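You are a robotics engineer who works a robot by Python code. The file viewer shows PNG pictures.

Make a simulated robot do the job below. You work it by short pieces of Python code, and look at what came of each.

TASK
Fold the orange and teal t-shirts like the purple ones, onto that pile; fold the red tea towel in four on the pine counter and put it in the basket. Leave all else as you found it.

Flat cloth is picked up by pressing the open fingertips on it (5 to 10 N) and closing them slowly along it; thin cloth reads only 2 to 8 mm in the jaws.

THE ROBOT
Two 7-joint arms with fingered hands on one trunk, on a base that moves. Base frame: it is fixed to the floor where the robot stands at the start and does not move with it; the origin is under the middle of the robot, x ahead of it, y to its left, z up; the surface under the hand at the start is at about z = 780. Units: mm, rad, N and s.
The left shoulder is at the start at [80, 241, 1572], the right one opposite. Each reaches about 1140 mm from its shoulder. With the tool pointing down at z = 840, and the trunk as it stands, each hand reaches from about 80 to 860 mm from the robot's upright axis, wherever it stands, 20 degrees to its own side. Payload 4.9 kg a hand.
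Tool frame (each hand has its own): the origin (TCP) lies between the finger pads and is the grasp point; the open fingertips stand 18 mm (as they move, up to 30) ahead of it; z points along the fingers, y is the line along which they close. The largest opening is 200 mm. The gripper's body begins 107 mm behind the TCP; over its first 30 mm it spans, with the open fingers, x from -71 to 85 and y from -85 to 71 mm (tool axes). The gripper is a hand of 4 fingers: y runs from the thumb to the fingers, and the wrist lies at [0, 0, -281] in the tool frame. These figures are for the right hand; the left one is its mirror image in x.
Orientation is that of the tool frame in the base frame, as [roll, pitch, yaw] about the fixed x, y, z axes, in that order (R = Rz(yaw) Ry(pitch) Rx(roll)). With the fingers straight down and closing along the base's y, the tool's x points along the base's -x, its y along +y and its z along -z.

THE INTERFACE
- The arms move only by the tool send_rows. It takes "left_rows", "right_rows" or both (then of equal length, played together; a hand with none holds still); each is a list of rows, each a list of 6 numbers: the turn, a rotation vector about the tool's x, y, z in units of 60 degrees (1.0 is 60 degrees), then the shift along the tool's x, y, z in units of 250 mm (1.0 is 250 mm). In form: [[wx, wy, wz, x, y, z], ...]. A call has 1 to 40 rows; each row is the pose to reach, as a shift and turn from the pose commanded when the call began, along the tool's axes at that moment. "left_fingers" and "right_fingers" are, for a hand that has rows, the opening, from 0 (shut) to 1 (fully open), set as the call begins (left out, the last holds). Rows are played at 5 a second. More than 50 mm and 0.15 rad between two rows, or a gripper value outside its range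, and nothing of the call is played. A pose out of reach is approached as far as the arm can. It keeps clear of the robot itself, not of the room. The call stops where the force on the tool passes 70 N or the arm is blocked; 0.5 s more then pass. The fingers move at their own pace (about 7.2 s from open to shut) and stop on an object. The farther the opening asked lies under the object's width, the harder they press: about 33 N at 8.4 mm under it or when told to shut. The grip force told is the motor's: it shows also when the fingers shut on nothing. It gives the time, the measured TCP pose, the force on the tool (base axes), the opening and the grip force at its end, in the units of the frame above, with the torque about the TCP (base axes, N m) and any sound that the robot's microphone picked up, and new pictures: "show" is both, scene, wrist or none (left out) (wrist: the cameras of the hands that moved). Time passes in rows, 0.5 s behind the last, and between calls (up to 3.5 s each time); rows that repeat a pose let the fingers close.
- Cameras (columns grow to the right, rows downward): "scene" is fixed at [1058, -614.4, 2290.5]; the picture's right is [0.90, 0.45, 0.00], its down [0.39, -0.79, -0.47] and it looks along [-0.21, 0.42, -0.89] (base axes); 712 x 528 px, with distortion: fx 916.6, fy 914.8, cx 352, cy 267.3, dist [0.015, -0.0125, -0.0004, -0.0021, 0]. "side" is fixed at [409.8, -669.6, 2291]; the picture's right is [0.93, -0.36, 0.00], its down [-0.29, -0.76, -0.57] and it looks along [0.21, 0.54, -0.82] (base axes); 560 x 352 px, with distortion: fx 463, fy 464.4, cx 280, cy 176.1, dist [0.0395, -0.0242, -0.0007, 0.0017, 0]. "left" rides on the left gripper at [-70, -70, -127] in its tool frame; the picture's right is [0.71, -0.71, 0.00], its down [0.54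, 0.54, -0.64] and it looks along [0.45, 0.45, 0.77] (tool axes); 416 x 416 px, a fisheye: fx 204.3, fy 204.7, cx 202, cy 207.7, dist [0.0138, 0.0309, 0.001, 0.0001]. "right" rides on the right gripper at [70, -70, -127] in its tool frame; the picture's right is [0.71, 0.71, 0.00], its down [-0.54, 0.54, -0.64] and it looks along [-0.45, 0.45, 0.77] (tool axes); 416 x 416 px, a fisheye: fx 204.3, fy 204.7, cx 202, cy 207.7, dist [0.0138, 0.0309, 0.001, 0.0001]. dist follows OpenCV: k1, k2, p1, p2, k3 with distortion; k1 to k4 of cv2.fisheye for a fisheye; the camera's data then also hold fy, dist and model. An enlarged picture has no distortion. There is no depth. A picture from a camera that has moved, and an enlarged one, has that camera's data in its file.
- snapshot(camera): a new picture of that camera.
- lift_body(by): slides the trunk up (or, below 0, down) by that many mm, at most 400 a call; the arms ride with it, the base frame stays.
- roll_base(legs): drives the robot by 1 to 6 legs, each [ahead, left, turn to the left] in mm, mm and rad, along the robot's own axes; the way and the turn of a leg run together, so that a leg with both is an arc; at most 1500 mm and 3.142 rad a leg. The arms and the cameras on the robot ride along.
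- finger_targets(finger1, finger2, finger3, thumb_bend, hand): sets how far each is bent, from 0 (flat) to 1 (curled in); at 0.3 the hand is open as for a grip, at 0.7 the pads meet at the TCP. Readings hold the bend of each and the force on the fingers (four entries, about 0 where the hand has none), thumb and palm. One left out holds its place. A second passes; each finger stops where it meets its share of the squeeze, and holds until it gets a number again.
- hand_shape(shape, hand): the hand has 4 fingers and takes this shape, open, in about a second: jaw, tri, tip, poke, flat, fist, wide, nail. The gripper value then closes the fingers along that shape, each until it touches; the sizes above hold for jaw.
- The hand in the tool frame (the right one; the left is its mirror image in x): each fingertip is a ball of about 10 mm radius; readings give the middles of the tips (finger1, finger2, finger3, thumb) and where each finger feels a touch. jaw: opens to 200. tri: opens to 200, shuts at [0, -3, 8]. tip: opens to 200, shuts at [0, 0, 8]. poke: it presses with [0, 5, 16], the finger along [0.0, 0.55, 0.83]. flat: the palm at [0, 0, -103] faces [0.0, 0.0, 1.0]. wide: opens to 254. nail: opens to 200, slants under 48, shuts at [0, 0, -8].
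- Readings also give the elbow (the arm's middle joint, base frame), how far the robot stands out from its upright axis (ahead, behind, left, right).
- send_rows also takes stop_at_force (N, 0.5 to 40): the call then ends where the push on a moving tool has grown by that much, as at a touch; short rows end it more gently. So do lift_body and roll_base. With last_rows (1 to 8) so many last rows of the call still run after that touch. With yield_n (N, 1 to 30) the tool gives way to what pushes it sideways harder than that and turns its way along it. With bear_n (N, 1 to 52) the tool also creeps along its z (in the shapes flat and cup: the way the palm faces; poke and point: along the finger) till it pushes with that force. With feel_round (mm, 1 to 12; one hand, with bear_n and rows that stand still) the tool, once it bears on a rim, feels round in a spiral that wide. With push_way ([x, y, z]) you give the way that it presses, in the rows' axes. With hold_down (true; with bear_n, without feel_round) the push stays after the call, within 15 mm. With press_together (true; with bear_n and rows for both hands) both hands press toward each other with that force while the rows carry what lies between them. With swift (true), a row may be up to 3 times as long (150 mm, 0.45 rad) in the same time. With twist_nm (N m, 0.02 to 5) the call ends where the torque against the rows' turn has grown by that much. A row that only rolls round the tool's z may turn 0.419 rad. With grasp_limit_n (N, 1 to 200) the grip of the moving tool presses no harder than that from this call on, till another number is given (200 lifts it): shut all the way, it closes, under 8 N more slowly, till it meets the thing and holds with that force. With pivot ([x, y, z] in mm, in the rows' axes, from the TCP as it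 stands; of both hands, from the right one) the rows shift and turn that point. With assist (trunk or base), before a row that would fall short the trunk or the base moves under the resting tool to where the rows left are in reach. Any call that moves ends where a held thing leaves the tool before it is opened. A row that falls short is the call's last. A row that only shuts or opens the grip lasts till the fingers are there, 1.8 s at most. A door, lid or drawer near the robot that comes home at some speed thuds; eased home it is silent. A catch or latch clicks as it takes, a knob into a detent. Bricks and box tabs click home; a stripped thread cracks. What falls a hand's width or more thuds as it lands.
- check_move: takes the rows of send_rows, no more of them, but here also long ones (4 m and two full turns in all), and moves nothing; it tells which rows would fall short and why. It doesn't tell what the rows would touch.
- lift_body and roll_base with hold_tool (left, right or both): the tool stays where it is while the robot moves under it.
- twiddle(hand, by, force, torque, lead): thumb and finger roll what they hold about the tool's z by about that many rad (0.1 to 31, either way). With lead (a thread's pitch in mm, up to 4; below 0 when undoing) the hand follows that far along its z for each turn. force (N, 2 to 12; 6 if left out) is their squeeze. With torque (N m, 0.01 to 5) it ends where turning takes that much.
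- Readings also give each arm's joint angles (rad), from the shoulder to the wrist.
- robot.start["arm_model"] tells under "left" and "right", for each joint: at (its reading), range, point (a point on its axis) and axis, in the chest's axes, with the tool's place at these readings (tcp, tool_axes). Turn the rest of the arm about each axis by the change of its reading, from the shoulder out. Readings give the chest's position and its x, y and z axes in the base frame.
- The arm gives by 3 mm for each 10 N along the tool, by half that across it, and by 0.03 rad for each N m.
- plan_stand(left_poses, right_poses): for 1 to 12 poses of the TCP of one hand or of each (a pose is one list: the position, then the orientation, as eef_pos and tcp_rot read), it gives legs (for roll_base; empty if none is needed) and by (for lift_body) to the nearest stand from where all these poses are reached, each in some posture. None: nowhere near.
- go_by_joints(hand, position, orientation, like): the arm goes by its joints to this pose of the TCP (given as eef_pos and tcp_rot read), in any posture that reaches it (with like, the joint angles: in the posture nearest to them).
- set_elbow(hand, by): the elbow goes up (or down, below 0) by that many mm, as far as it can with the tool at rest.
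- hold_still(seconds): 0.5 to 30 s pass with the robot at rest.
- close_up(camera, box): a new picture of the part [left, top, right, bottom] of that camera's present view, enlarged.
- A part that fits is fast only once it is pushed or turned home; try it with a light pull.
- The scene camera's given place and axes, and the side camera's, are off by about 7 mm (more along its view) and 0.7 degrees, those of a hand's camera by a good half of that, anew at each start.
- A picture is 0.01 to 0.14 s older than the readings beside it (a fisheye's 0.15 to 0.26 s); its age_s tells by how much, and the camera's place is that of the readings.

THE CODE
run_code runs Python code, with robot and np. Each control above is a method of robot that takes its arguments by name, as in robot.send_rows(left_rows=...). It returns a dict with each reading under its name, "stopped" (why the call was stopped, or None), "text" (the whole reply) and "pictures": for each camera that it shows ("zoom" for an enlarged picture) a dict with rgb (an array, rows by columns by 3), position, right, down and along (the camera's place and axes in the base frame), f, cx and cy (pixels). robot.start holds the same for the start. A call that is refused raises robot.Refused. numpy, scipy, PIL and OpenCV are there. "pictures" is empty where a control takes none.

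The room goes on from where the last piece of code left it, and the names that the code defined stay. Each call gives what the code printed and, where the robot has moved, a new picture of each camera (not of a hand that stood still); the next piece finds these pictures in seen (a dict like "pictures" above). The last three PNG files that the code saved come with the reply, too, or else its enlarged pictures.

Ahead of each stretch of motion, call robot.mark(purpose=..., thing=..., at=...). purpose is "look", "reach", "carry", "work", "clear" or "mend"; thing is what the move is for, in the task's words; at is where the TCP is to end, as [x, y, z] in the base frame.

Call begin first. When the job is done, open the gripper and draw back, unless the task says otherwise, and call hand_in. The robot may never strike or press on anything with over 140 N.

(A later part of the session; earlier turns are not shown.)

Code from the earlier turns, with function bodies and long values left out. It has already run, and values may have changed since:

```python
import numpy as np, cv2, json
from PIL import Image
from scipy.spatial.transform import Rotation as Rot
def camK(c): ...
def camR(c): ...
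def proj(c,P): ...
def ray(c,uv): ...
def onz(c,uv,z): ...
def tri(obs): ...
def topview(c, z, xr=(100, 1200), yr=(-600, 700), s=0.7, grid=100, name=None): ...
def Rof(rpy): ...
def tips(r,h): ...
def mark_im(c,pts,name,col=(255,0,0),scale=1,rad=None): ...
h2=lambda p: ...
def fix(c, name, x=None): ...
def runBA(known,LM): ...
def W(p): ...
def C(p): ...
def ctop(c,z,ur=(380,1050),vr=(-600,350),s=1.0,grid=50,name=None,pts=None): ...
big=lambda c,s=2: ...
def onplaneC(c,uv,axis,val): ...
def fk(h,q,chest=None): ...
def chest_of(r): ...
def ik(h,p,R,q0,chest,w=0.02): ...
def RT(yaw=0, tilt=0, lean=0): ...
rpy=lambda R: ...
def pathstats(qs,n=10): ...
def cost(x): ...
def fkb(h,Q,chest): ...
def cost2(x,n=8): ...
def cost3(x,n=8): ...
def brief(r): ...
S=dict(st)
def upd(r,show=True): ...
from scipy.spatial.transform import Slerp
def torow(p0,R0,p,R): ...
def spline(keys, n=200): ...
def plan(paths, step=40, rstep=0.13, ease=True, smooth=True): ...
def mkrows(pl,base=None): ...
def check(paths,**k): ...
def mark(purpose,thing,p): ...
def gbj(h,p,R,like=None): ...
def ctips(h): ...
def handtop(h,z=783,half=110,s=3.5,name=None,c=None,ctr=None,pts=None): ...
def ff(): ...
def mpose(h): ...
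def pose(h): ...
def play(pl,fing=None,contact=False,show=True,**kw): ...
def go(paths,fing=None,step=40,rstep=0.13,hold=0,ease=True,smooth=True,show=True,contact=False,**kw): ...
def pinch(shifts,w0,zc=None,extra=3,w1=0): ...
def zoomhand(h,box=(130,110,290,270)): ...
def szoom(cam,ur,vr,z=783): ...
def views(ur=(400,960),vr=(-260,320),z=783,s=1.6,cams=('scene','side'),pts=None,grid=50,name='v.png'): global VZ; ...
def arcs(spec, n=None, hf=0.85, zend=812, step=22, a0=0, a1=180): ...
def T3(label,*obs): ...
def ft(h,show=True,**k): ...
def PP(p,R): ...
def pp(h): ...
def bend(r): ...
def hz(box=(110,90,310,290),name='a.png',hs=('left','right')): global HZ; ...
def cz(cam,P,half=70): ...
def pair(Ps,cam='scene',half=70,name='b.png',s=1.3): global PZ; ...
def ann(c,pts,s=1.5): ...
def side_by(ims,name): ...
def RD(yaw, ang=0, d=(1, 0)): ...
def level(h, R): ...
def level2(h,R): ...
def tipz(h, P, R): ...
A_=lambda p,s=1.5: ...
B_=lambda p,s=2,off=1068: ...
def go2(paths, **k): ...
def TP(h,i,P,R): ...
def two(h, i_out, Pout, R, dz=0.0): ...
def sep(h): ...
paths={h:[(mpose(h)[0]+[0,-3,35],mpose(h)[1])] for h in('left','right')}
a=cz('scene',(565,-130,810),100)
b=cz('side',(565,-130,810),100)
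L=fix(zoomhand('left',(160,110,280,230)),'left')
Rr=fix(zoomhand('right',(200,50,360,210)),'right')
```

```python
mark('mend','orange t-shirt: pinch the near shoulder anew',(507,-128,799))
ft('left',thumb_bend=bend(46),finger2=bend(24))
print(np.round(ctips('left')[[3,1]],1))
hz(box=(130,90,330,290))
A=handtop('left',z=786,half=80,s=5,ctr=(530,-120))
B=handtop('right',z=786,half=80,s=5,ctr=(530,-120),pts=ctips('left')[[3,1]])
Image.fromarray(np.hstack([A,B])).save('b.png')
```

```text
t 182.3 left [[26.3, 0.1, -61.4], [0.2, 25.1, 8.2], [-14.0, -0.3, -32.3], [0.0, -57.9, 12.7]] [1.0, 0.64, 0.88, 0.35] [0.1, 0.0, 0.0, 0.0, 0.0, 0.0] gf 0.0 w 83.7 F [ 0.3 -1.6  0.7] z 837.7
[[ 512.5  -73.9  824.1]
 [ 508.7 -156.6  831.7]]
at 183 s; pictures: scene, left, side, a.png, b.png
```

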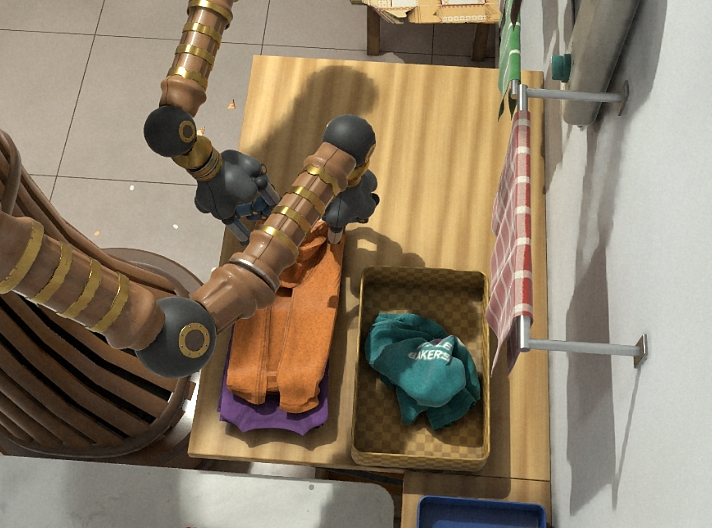

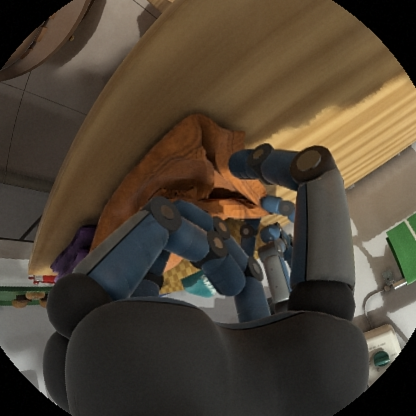

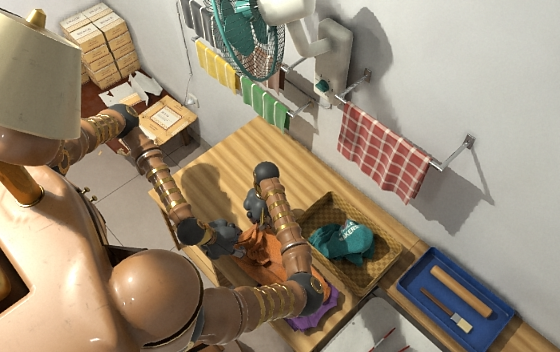

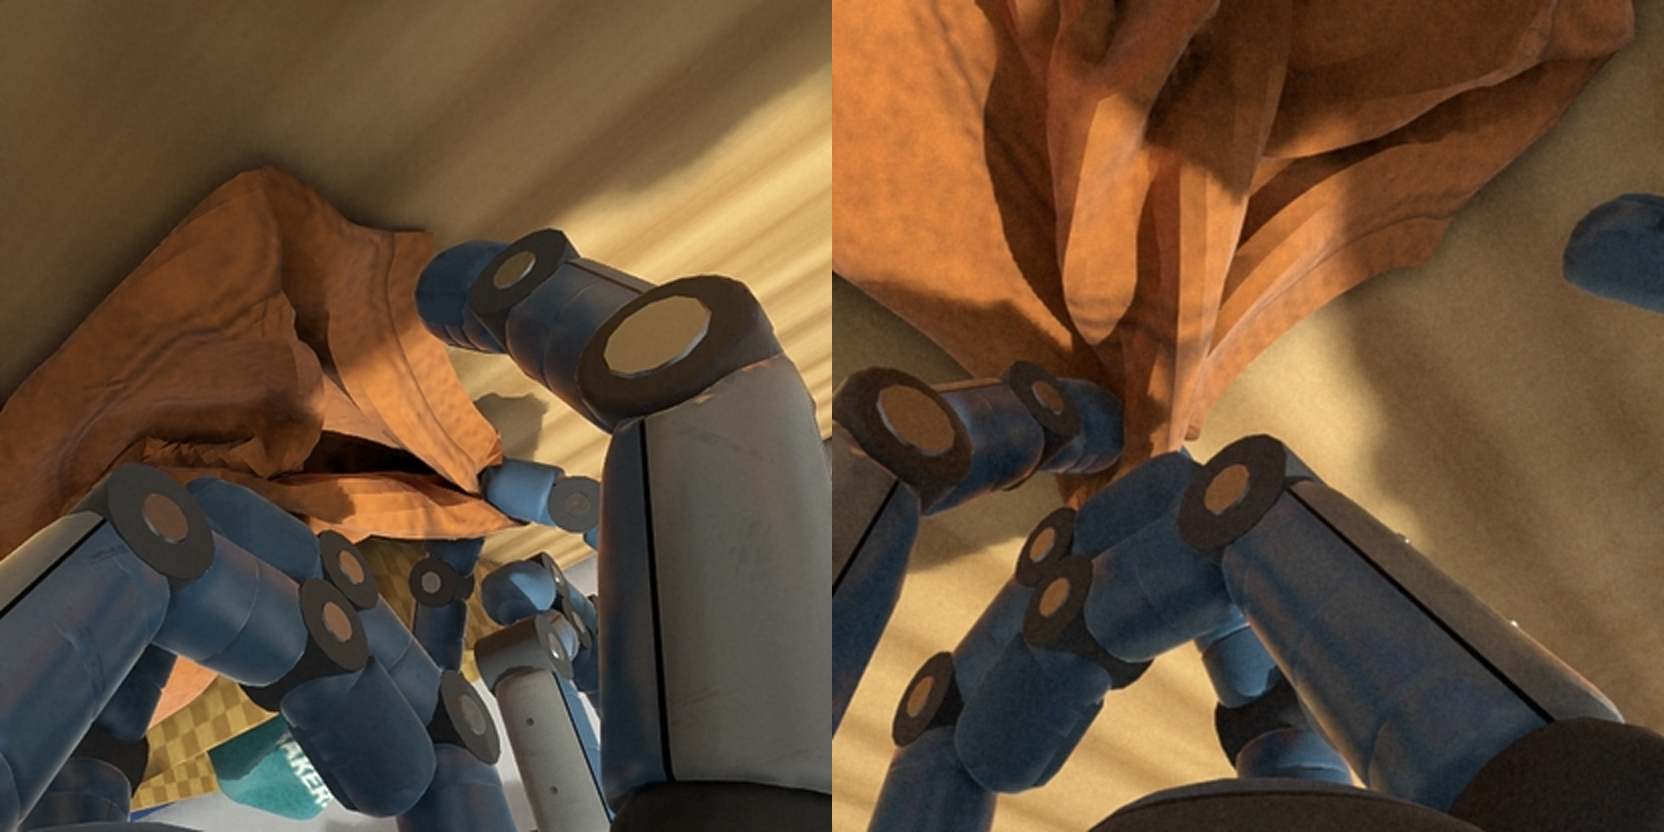

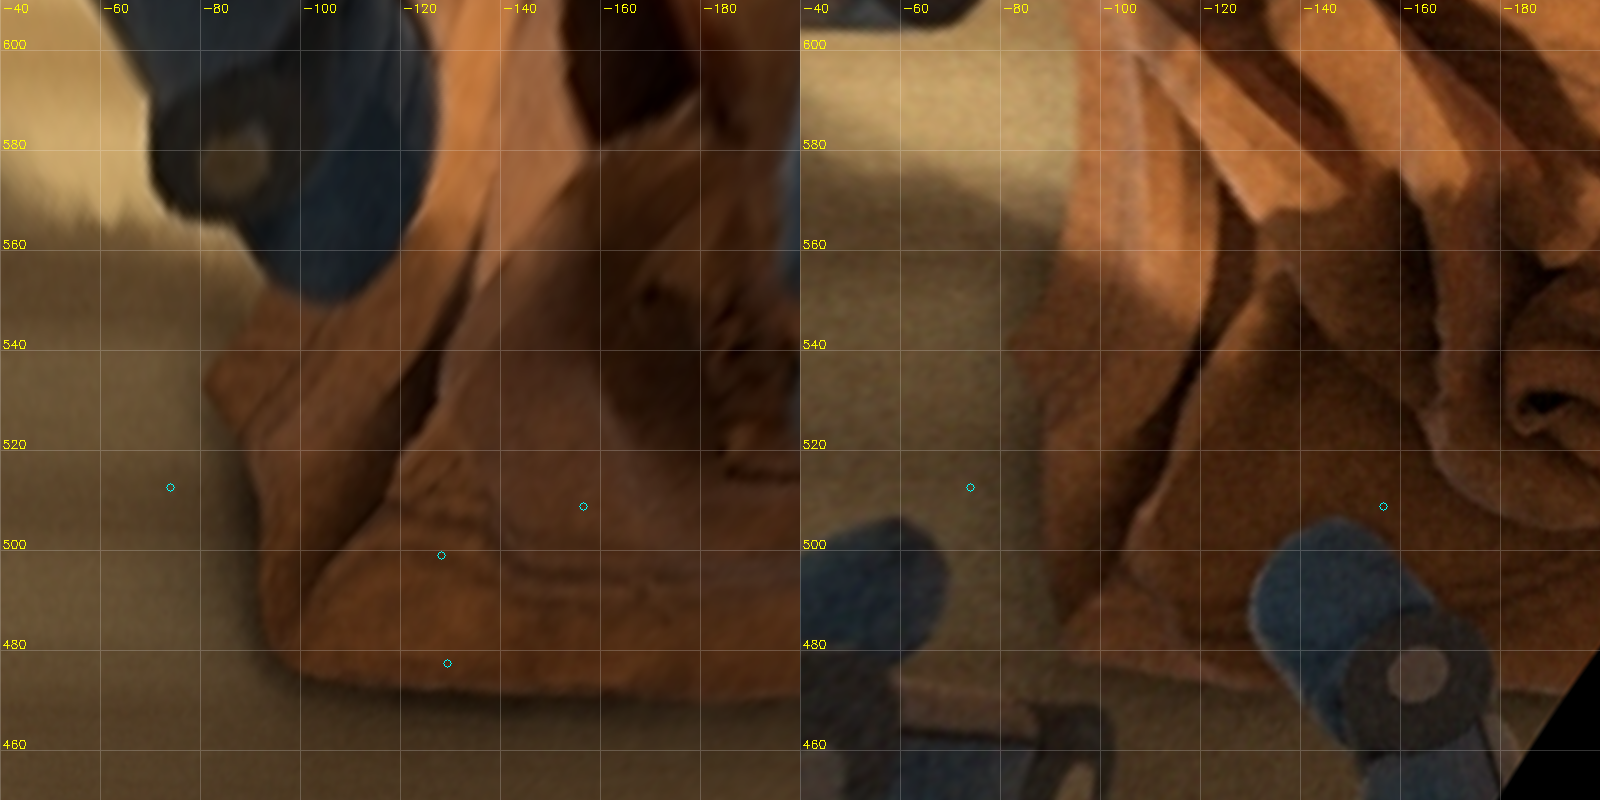

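```python
r=upd(robot.hold_still(seconds=0.5),False)
print(S['left_fingertips'],S['left_bend'],S['left_finger forces'])
```

```text
[[26.3, 0.1, -61.4], [0.2, 25.1, 8.2], [-14.0, -0.3, -32.3], [-0.1, -43.2, 5.6]] [1.0, 0.64, 0.88, 0.56] [0.1, 0.0, 0.0, 0.0, 0.0, 0.0]
at 184 s; pictures: scene, side
```

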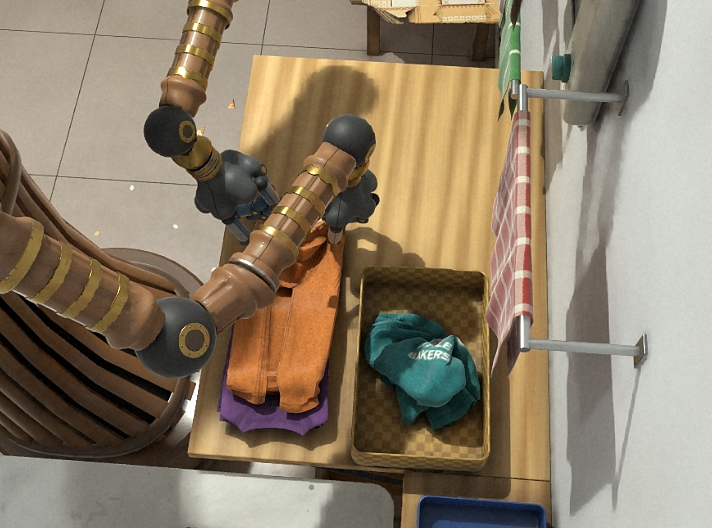

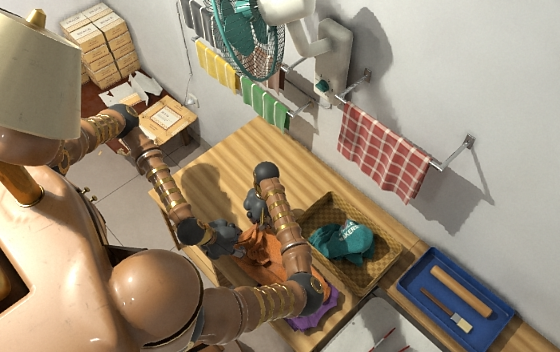

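```python
gl=two('left',3,(501,-98,790),RT(-180,26),2.0)
r=go({'left':[(gl[0]+[0,0,16],gl[1]),gl]},step=14,contact=True)
print(np.round(ctips('left')[[3,1]],1),S['left_finger forces'])
if S['left_finger forces'][4]<2:
    ft('left',finger2=0.71,thumb_bend=0.76)
    r=upd(robot.hold_still(seconds=0.5),False)
    print(sep('left'),S['left_fingertips'],S['left_finger forces'])
hz(box=(130,90,330,290))
```

```text
4 rows
t=185.6 stopped=None
 left C=[ 496.5 -140.6  799.5] F=[ 0.6 -1.2  5.8] w=68.5 gf=0.1 q=[ 0.77  0.96 -2.44  2.07  0.11 -1.34  0.27] elb=[ 413.  262. 1197.]
 right C=[ 626.8 -125.3  833.6] F=[-0.6  0.7  1.5] w=57.4 gf=0.2 q=[ 0.31  0.73 -1.47  1.47  0.84 -1.57 -0.44] elb=[ 450. -496. 1151.]
[[ 499.6  -98.8  792.3]
 [ 500.4 -165.   794. ]] [0.0, 0.0, 0.0, 0.1, 0.0, 0.1]
t 186.9 left [[26.3, 0.1, -61.4], [-0.1, 9.8, 6.6], [-14.0, -0.3, -32.3], [-0.2, -15.1, 11.2]] [1.0, 0.7, 0.88, 0.7] [0.0, 0.1, 0.1, 0.0, 7.5, 0.0] gf 3.3 w 64.2 F [ 1.4  5.7 18. ] z 802.6
23.0 [[26.3, 0.1, -61.4], [-0.1, 13.0, 9.5], [-14.0, -0.3, -32.3], [0.2, -9.9, 11.0]] [0.0, 0.1, 0.0, 0.0, 8.3, 0.0]
at 188 s; pictures: scene, left, side, a.png
```

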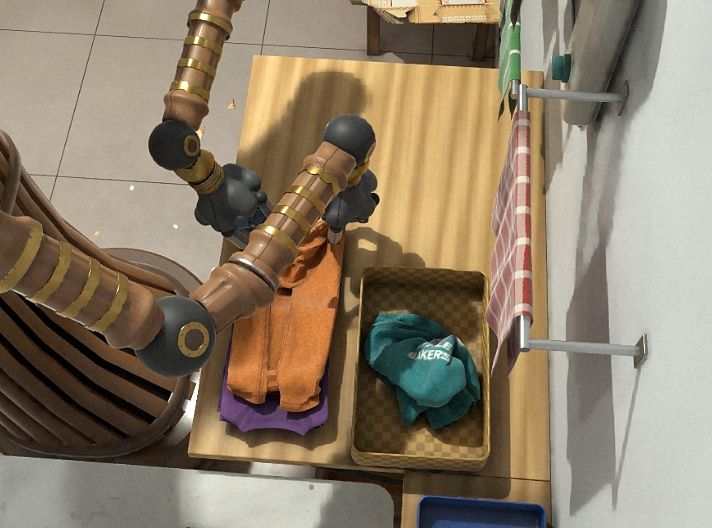

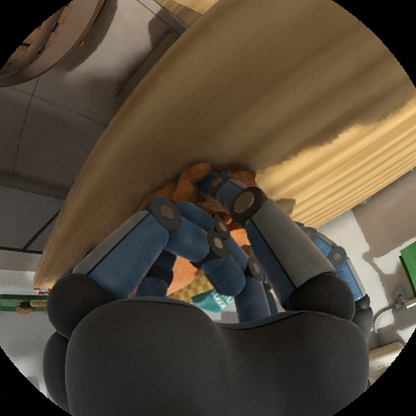

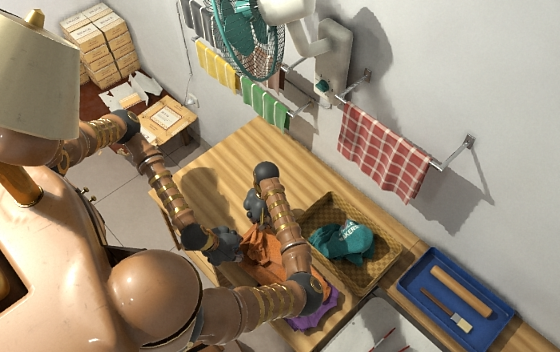

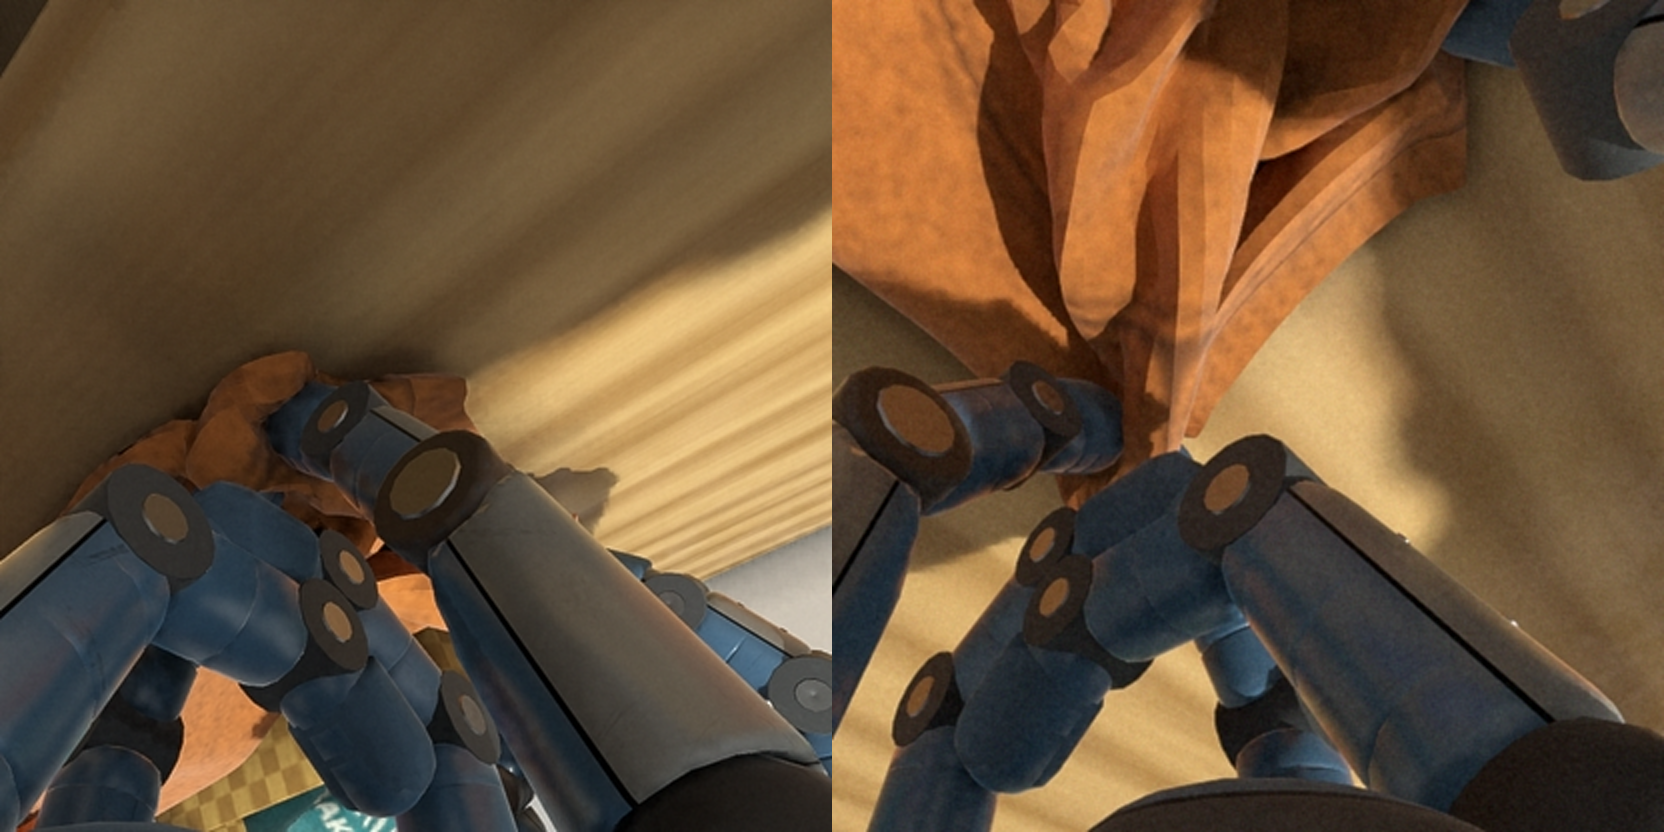

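```python
mark('work','orange t-shirt: fold in half onto the pile',(560,-470,850))
paths={'left':[(mpose('left')[0]+[0,0,50],mpose('left')[1])],'right':[(mpose('right')[0]+[0,-10,18],mpose('right')[1])]}
r=go(paths,step=18)
print(sep('left'),sep('right'),S['left_fingertips'],S['right_fingertips'],S['left_finger forces'],S['right_finger forces'])
print(pp('left'),pp('right'))
hz(box=(110,70,330,290))
views(ur=(420,690),vr=(-560,-230),z=825,s=2.9,grid=25)
```

```text
4 rows
t=189.0 stopped=None
 left C=[ 497.2 -137.7  853.1] F=[-0.4 -1.7  0.7] w=63.9 gf=0.1 q=[ 0.78  1.   -2.39  2.2   0.16 -1.44  0.25] elb=[ 422.  273. 1215.]
 right C=[ 627.3 -135.4  852.3] F=[ 0.9 -0.6 -0.7] w=57.4 gf=0.0 q=[ 0.35  0.74 -1.48  1.52  0.84 -1.61 -0.44] elb=[ 450. -507. 1152.]
22.4 19.4 [[26.3, 0.1, -61.4], [-0.1, 13.0, 9.5], [-14.0, -0.3, -32.3], [-0.2, -9.4, 10.7]] [[-25.5, 0.4, -61.4], [1.1, 11.6, 6.2], [16.2, 0.3, -31.2], [0.8, -7.8, 6.5]] [0.0, 0.1, 0.0, 0.1, 0.0, 0.0] [0.1, 0.0, 0.0, 0.0, 0.1, 0.1]
[ 500.71161907 -138.10640417  845.93014338] [ 626.44309671 -135.07976356  844.35367434]
at 189 s; pictures: scene, right, left, side, a.png, v.png
```

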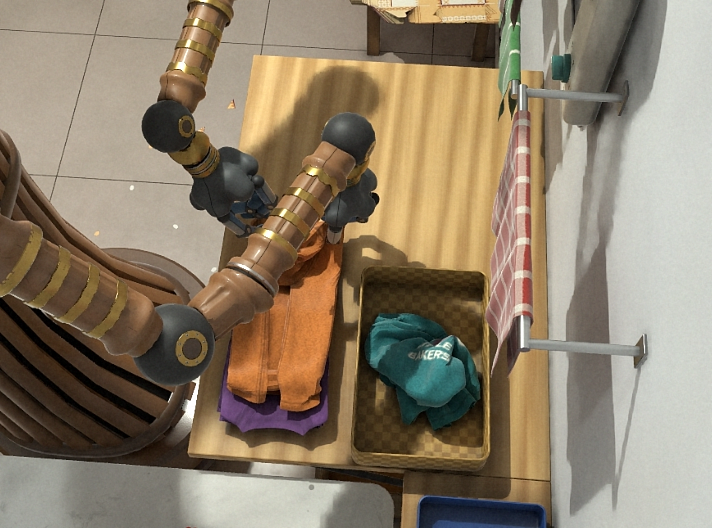

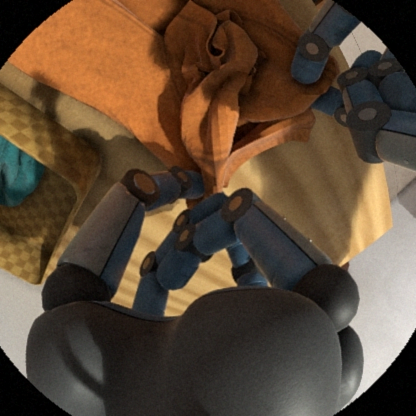

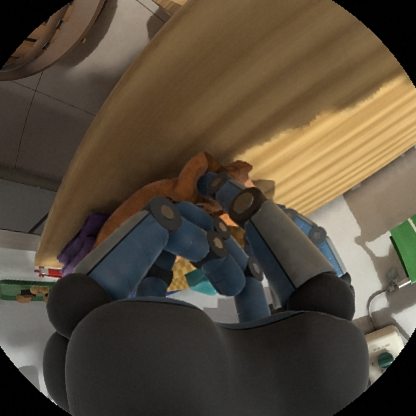

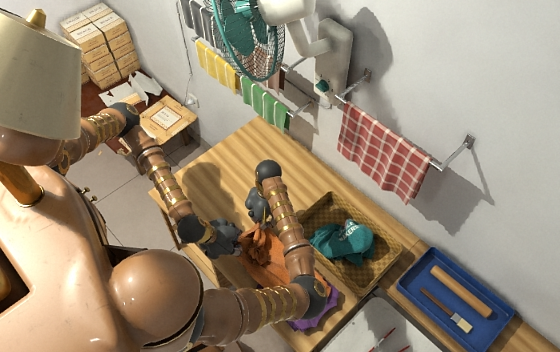

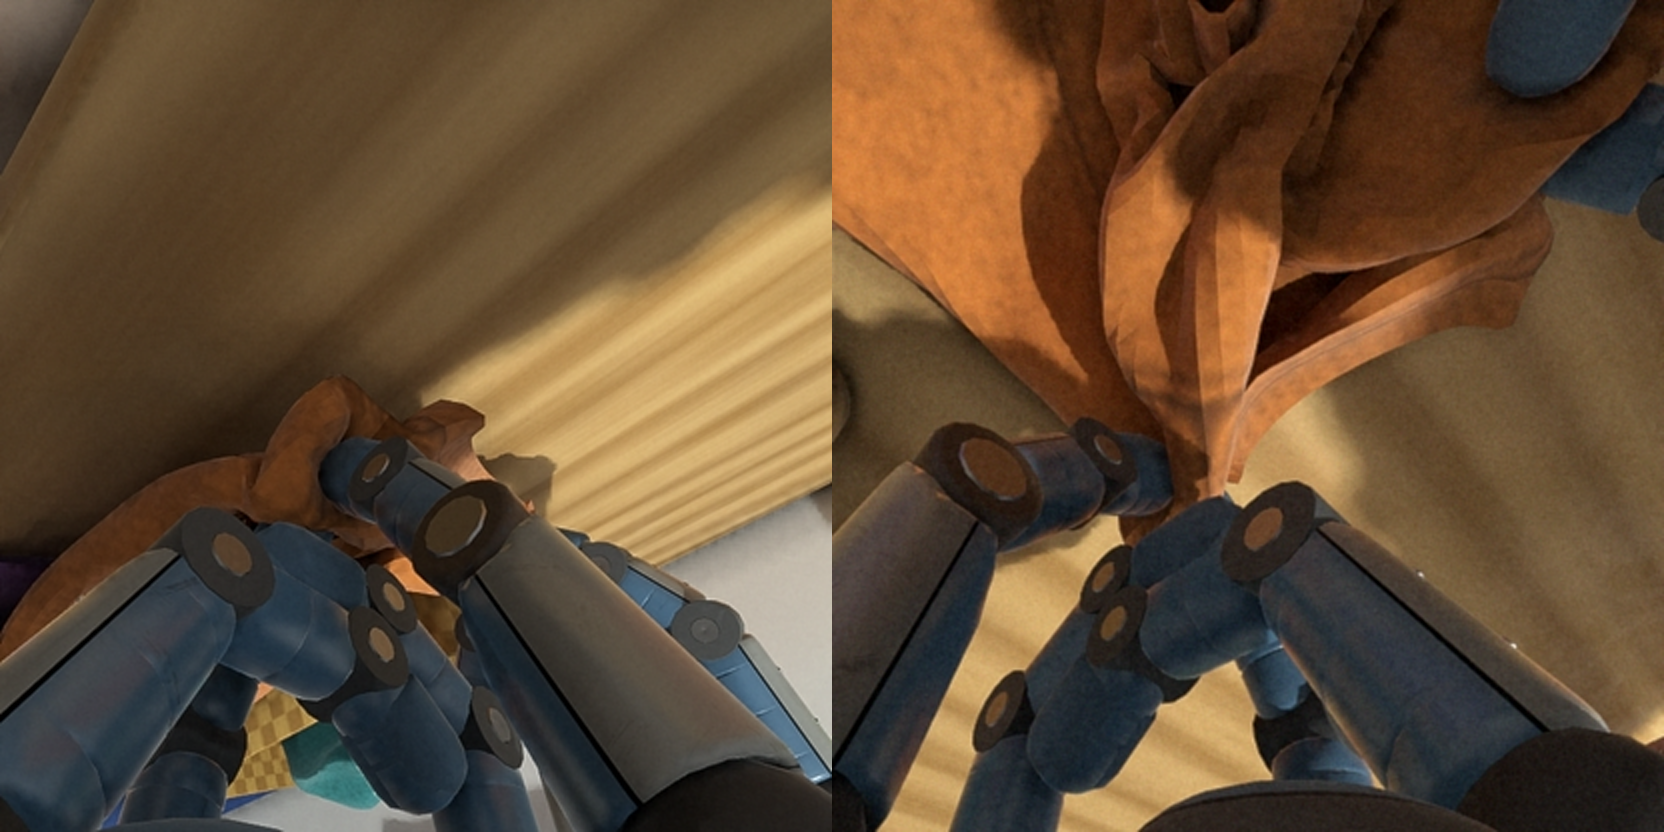

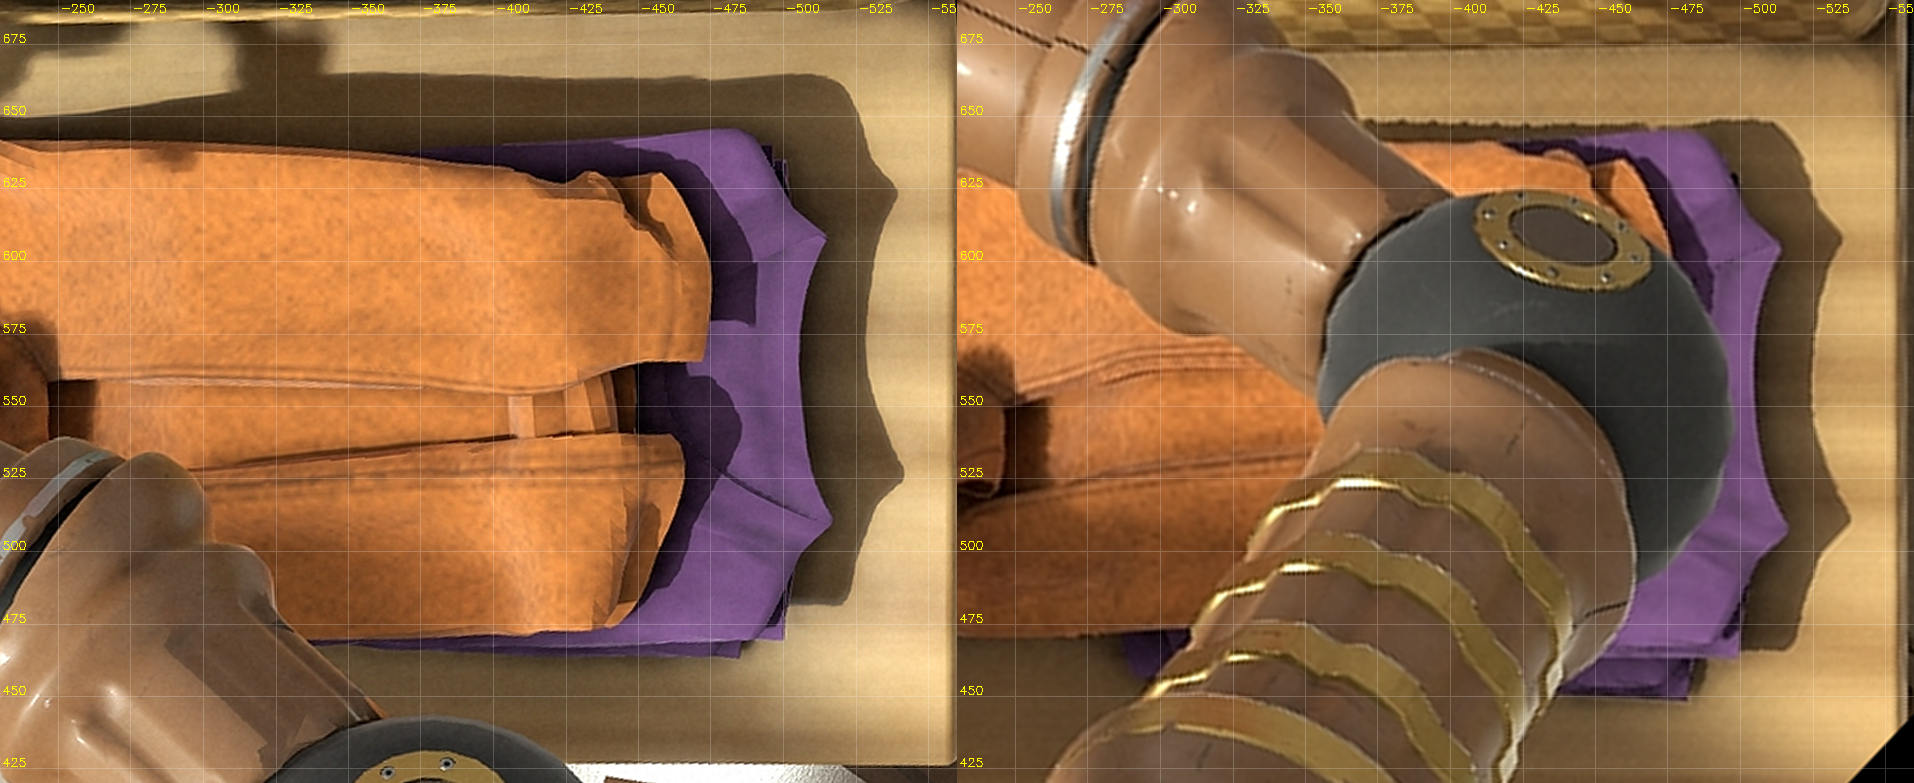

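```python
def fliparc(h,u,R0,Rend,n=10,vend=-428,zend=862,H=118):
    p0=pp(h); sl=Slerp([0,1],Rot.from_matrix([R0,Rend])); L=[]
    for i in range(1,n+1):
        a=np.pi*i/n; f=(1-np.cos(a))/2
        P=np.array([p0[0]+(u-p0[0])*f,p0[1]+(vend-p0[1])*f,p0[2]+(zend-p0[2])*f+H*np.sin(a)])
        L.append(PP(P,sl(i/n).as_matrix()))
    return L
for lean in (45,35):
    paths={'left':fliparc('left',498,mpose('left')[1],RT(-180,26,lean),H=112),'right':fliparc('right',624,mpose('right')[1],RT(0,-6,lean),H=112)}
    check(paths,step=28)
print([np.round(np.hypot(p[1]+297,p[2]-8-825)) for p,R in paths['left']])
```

```text
15 rows: left hand would fall short: row 12, 13, 14, 15 (row 12: the arm would meet the other arm; short by 4.0 mm and 0.0 rad; another posture of the arm reaches the last pose; with assist the robot looks for a place from which the rows are in reach)
left fingertips at the last pose, as now bent (base frame): [[647.0, -250.0, 917.0], [632.0, -212.0, 852.0], [613.0, -241.0, 880.0], [620.0, -198.0, 865.0]]
right fingertips at the last pose, as now bent (base frame): [[786.0, -191.0, 908.0], [735.0, -151.0, 871.0], [737.0, -188.0, 891.0], [741.0, -165.0, 858.0]]
15 rows: left hand would fall short: row 14, 15 (row 14: the arm would meet the other arm; short by 14.0 mm and 0.035 rad; another posture of the arm reaches the last pose; with assist the robot looks for a place from which the rows are in reach)
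left fingertips at the last pose, as now bent (base frame): [[640.0, -243.0, 924.0], [632.0, -213.0, 853.0], [609.0, -237.0, 884.0], [620.0, -198.0, 863.0]]
right fingertips at the last pose, as now bent (base frame): [[783.0, -182.0, 916.0], [734.0, -150.0, 870.0], [735.0, -183.0, 896.0], [741.0, -165.0, 859.0]]
[np.float64(161.0), np.float64(157.0), np.float64(150.0), np.float64(144.0), np.float64(140.0), np.float64(141.0), np.float64(144.0), np.float64(146.0), np.float64(146.0), np.float64(140.0)]
at 189 s; pictures: scene, side
```

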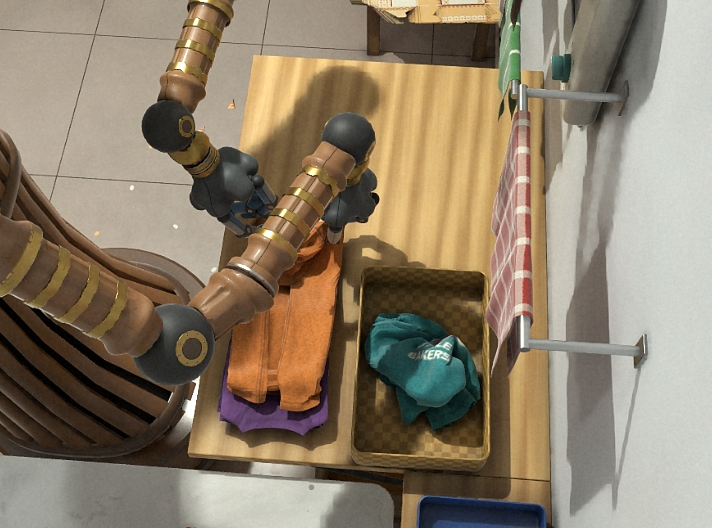

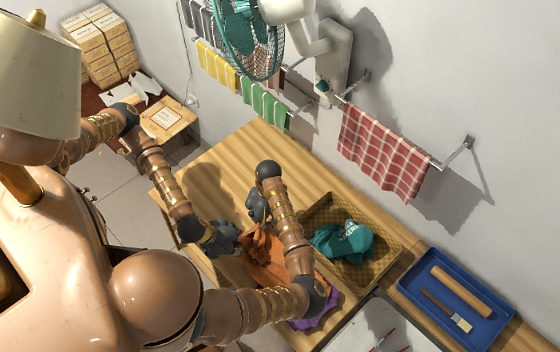

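```python
def ck(paths,**k):
    pl=plan(paths,**k); rows=mkrows(pl); n=len(next(iter(rows.values())))
    if n>40: rows={a:b[1::2] for a,b in rows.items()}
    t=robot.check_move(**rows)['text']; return '%d rows: '%n+t.split('\n')[0][:230]
for tl,ll,tr,lr in [(26,35,-6,50),(26,28,-6,45),(20,35,-10,50),(26,25,-6,30),(34,35,-6,45),(18,30,-12,40),(26,20,-6,45)]:
    paths={'left':fliparc('left',498,mpose('left')[1],RT(-180,tl,ll),H=112),'right':fliparc('right',624,mpose('right')[1],RT(0,tr,lr),H=112)}
    print(tl,ll,tr,lr,ck(paths,step=28))
```

```text
26 35 -6 50 15 rows: left hand would fall short: row 15 (row 15: the arm would meet the other arm; short by 15.0 mm and 0.035 rad; another posture of the arm reaches the last pose; with assist the robot looks for a place from which the rows are in rea
26 28 -6 45 15 rows: every row is in reach
20 35 -10 50 15 rows: left hand would fall short: row 15 (row 15: the arm would meet the other arm; short by 13.0 mm and 0.017 rad; the last pose is in reach with the trunk moved by 50.0 mm; with assist the robot looks for a place from which the rows a
26 25 -6 30 15 rows: every row is in reach
34 35 -6 45 15 rows: left hand would fall short: row 14, 15 (row 14: the arm would meet the other arm; short by 6.0 mm and 0.017 rad; another posture of the arm reaches the last pose; with assist the robot looks for a place from which the rows are in 
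18 30 -12 40 15 rows: every row is in reach
26 20 -6 45 15 rows: every row is in reach
at 189 s; pictures: scene, side
```

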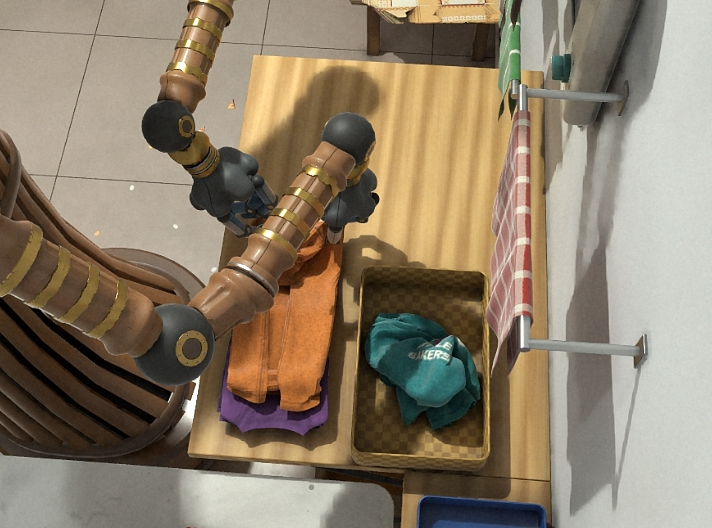

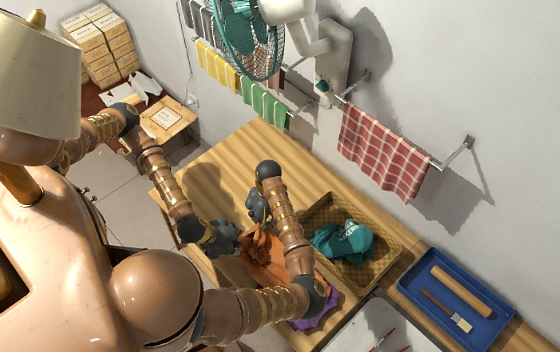

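```python
paths={'left':fliparc('left',498,mpose('left')[1],RT(-180,26,27),H=116,vend=-425,zend=866),'right':fliparc('right',624,mpose('right')[1],RT(0,-6,45),H=116,vend=-425,zend=866)}
r=go(paths,step=26)
print(sep('left'),sep('right'),pp('left'),pp('right'))
hz(box=(90,20,370,300))
views(ur=(420,690),vr=(-560,-230),z=840,s=2.9,grid=25)
```

```text
16 rows
t=193.5 stopped=None
 left C=[ 496.  -429.6  871.5] F=[ 0.3 -1.1  1.2] w=63.9 gf=0.1 q=[-0.52  1.15 -1.92  1.26  1.03 -1.74  0.5 ] elb=[ 476. -196. 1285.]
 right C=[ 623.6 -430.5  871.9] F=[-1.8  1.4  0.6] w=57.4 gf=0.1 q=[ 1.41  0.52 -1.52  1.58  1.31 -1.57 -1.38] elb=[ 227. -658. 1094.]
21.4 19.4 [ 499.09820526 -425.99367322  865.08865452] [ 623.02526297 -424.83673709  866.27422049]
at 195 s; pictures: scene, right, left, side, a.png, v.png
```

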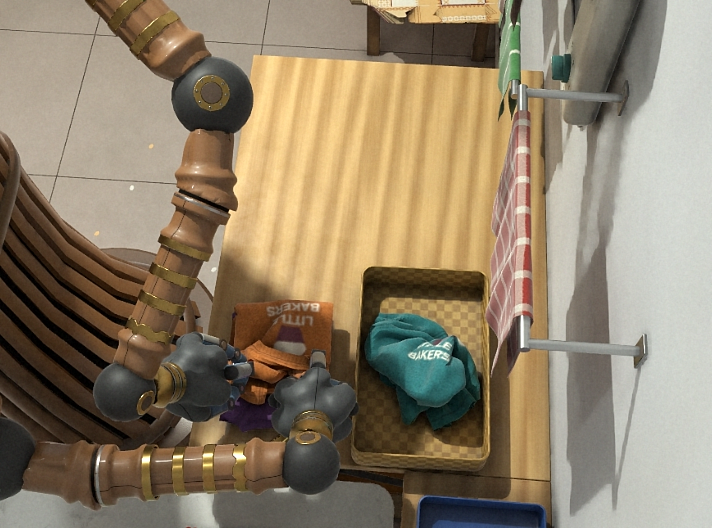

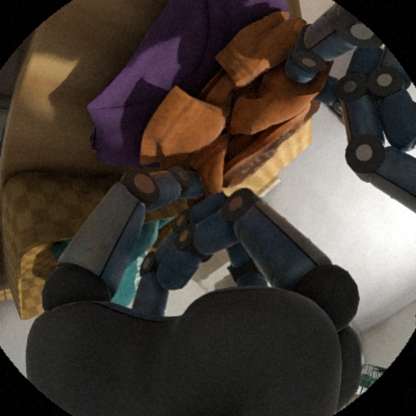

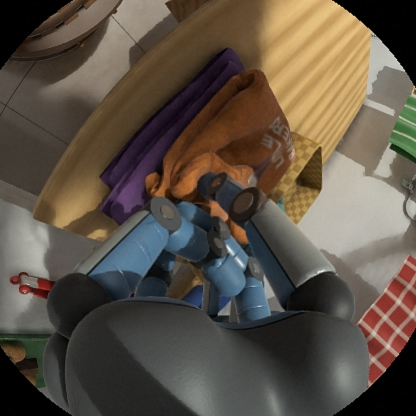

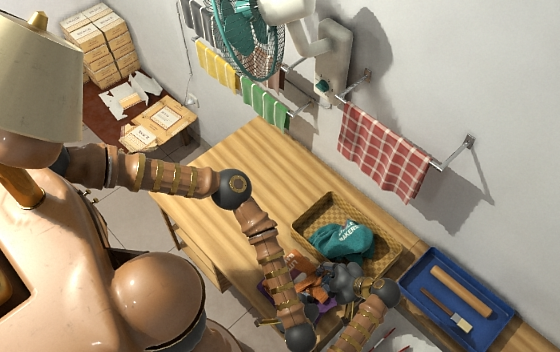

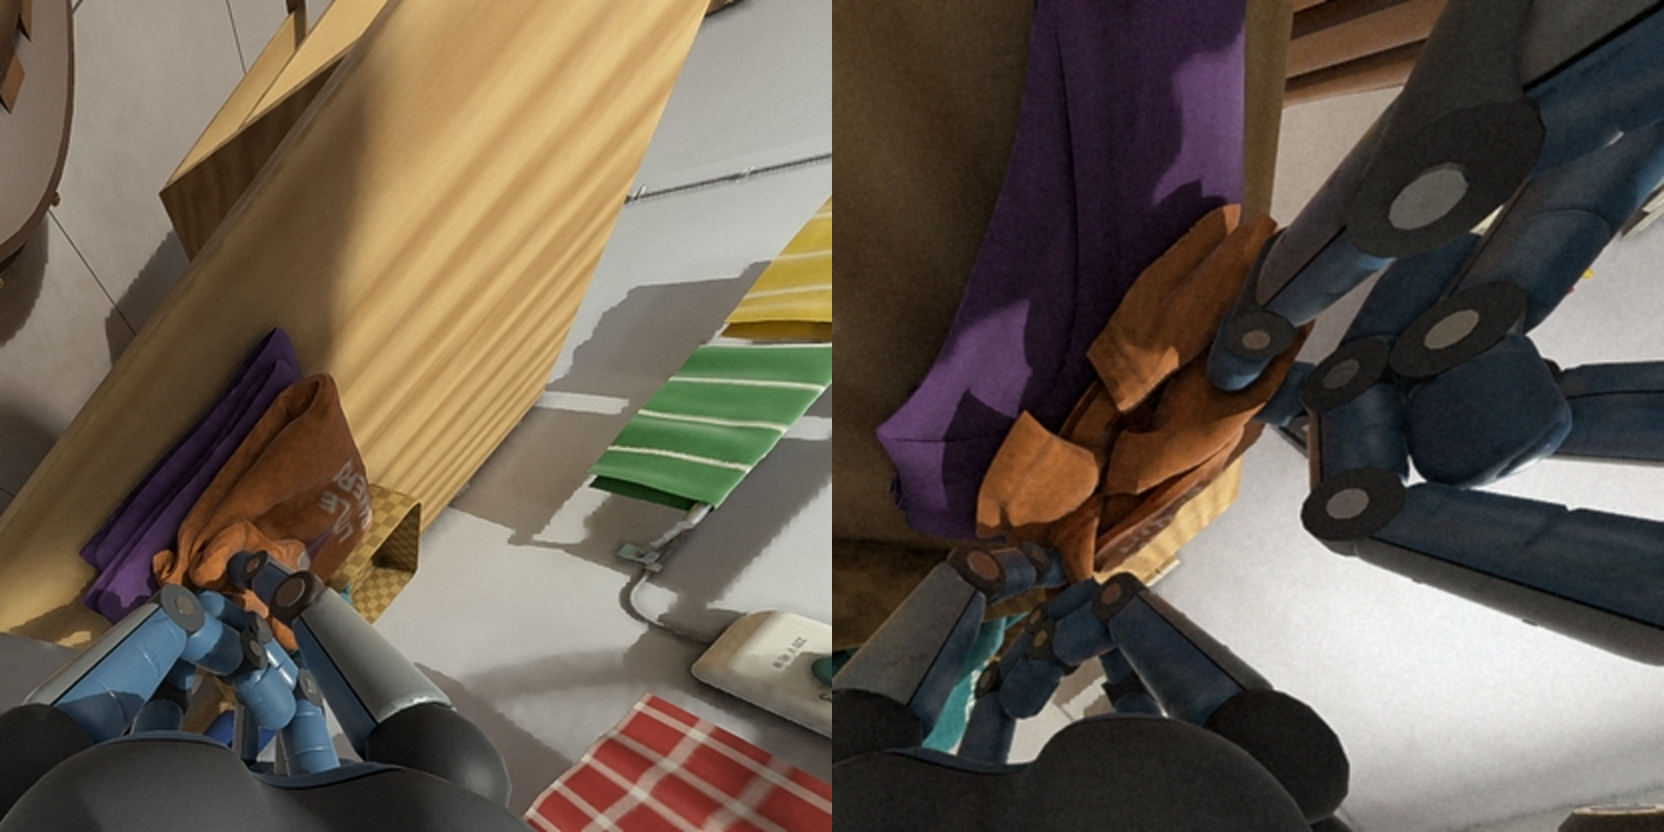

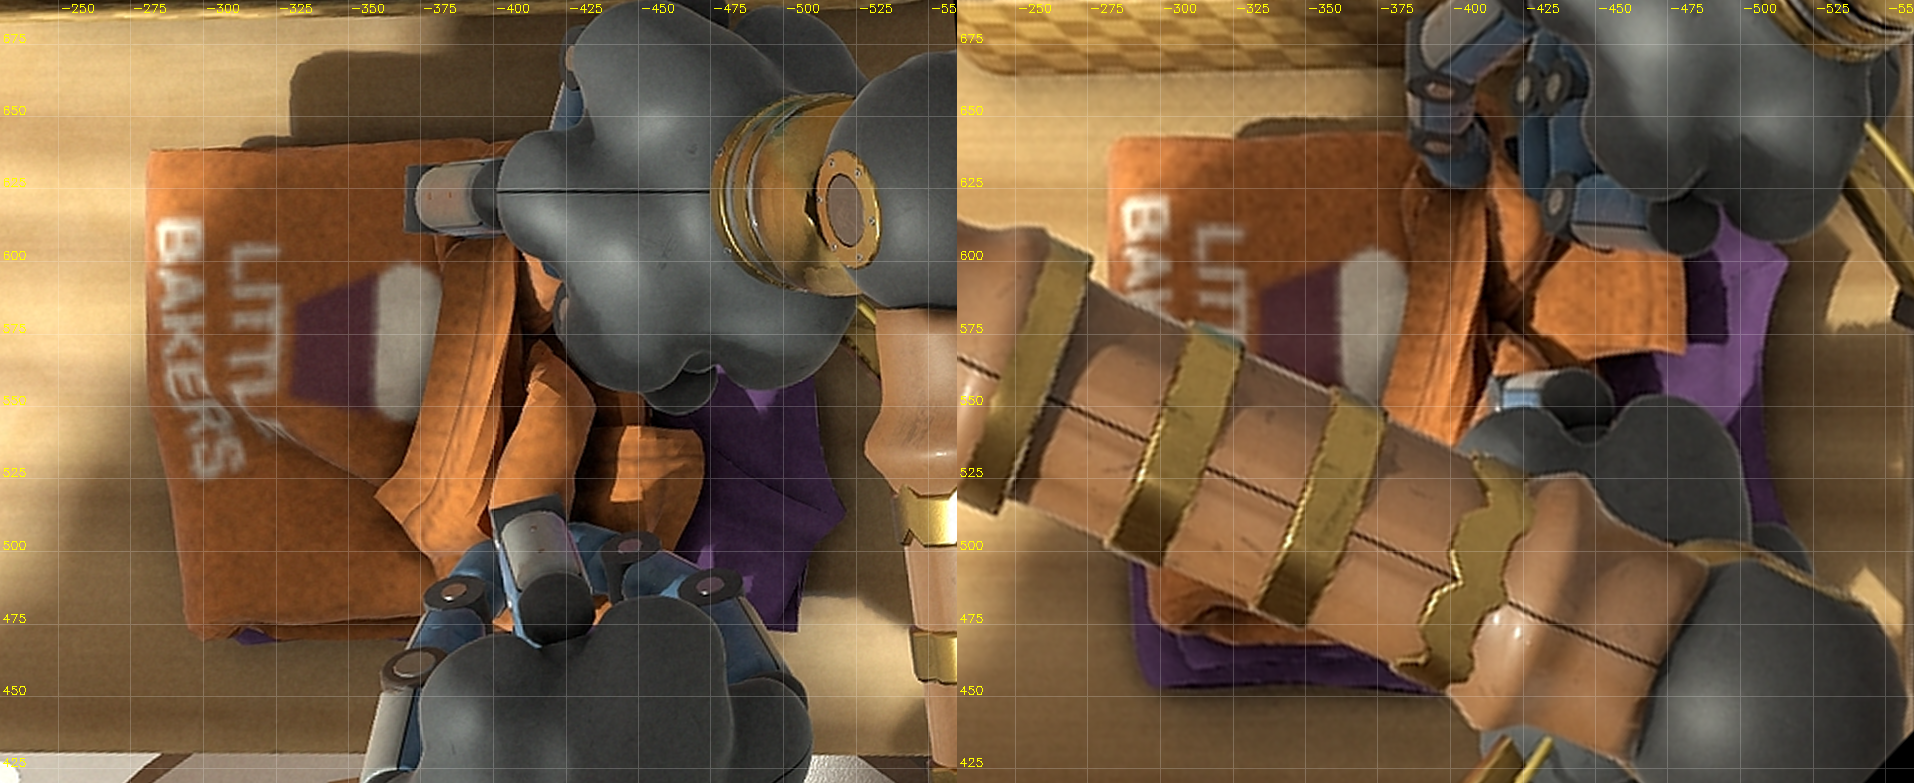

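```python
paths={'left':[PP((498,-446,860),mpose('left')[1])],'right':[PP((624,-456,860),mpose('right')[1])]}
print(ck(paths,step=12))
r=go(paths,step=12)
print(sep('left'),sep('right'),pp('left'),pp('right'))
views(ur=(420,690),vr=(-560,-230),z=850,s=2.9,grid=25)
```

```text
3 rows: every row is in reach
3 rows
t=199.2 stopped=None
 left C=[ 495.  -449.6  866.6] F=[ 1.5 -0.9  2. ] w=63.9 gf=0.0 q=[-0.58  1.14 -1.9   1.17  1.03 -1.73  0.47] elb=[ 460. -214. 1282.]
 right C=[ 624.4 -462.   865.9] F=[-1.6  0.9  0.2] w=57.4 gf=0.0 q=[ 1.42  0.55 -1.51  1.53  1.34 -1.58 -1.44] elb=[ 228. -671. 1102.]
22.7 19.4 [ 498.09166455 -445.87786644  860.20536335] [ 623.85489227 -456.32495909  860.29230044]
at 199 s; pictures: scene, right, left, side, v.png
```

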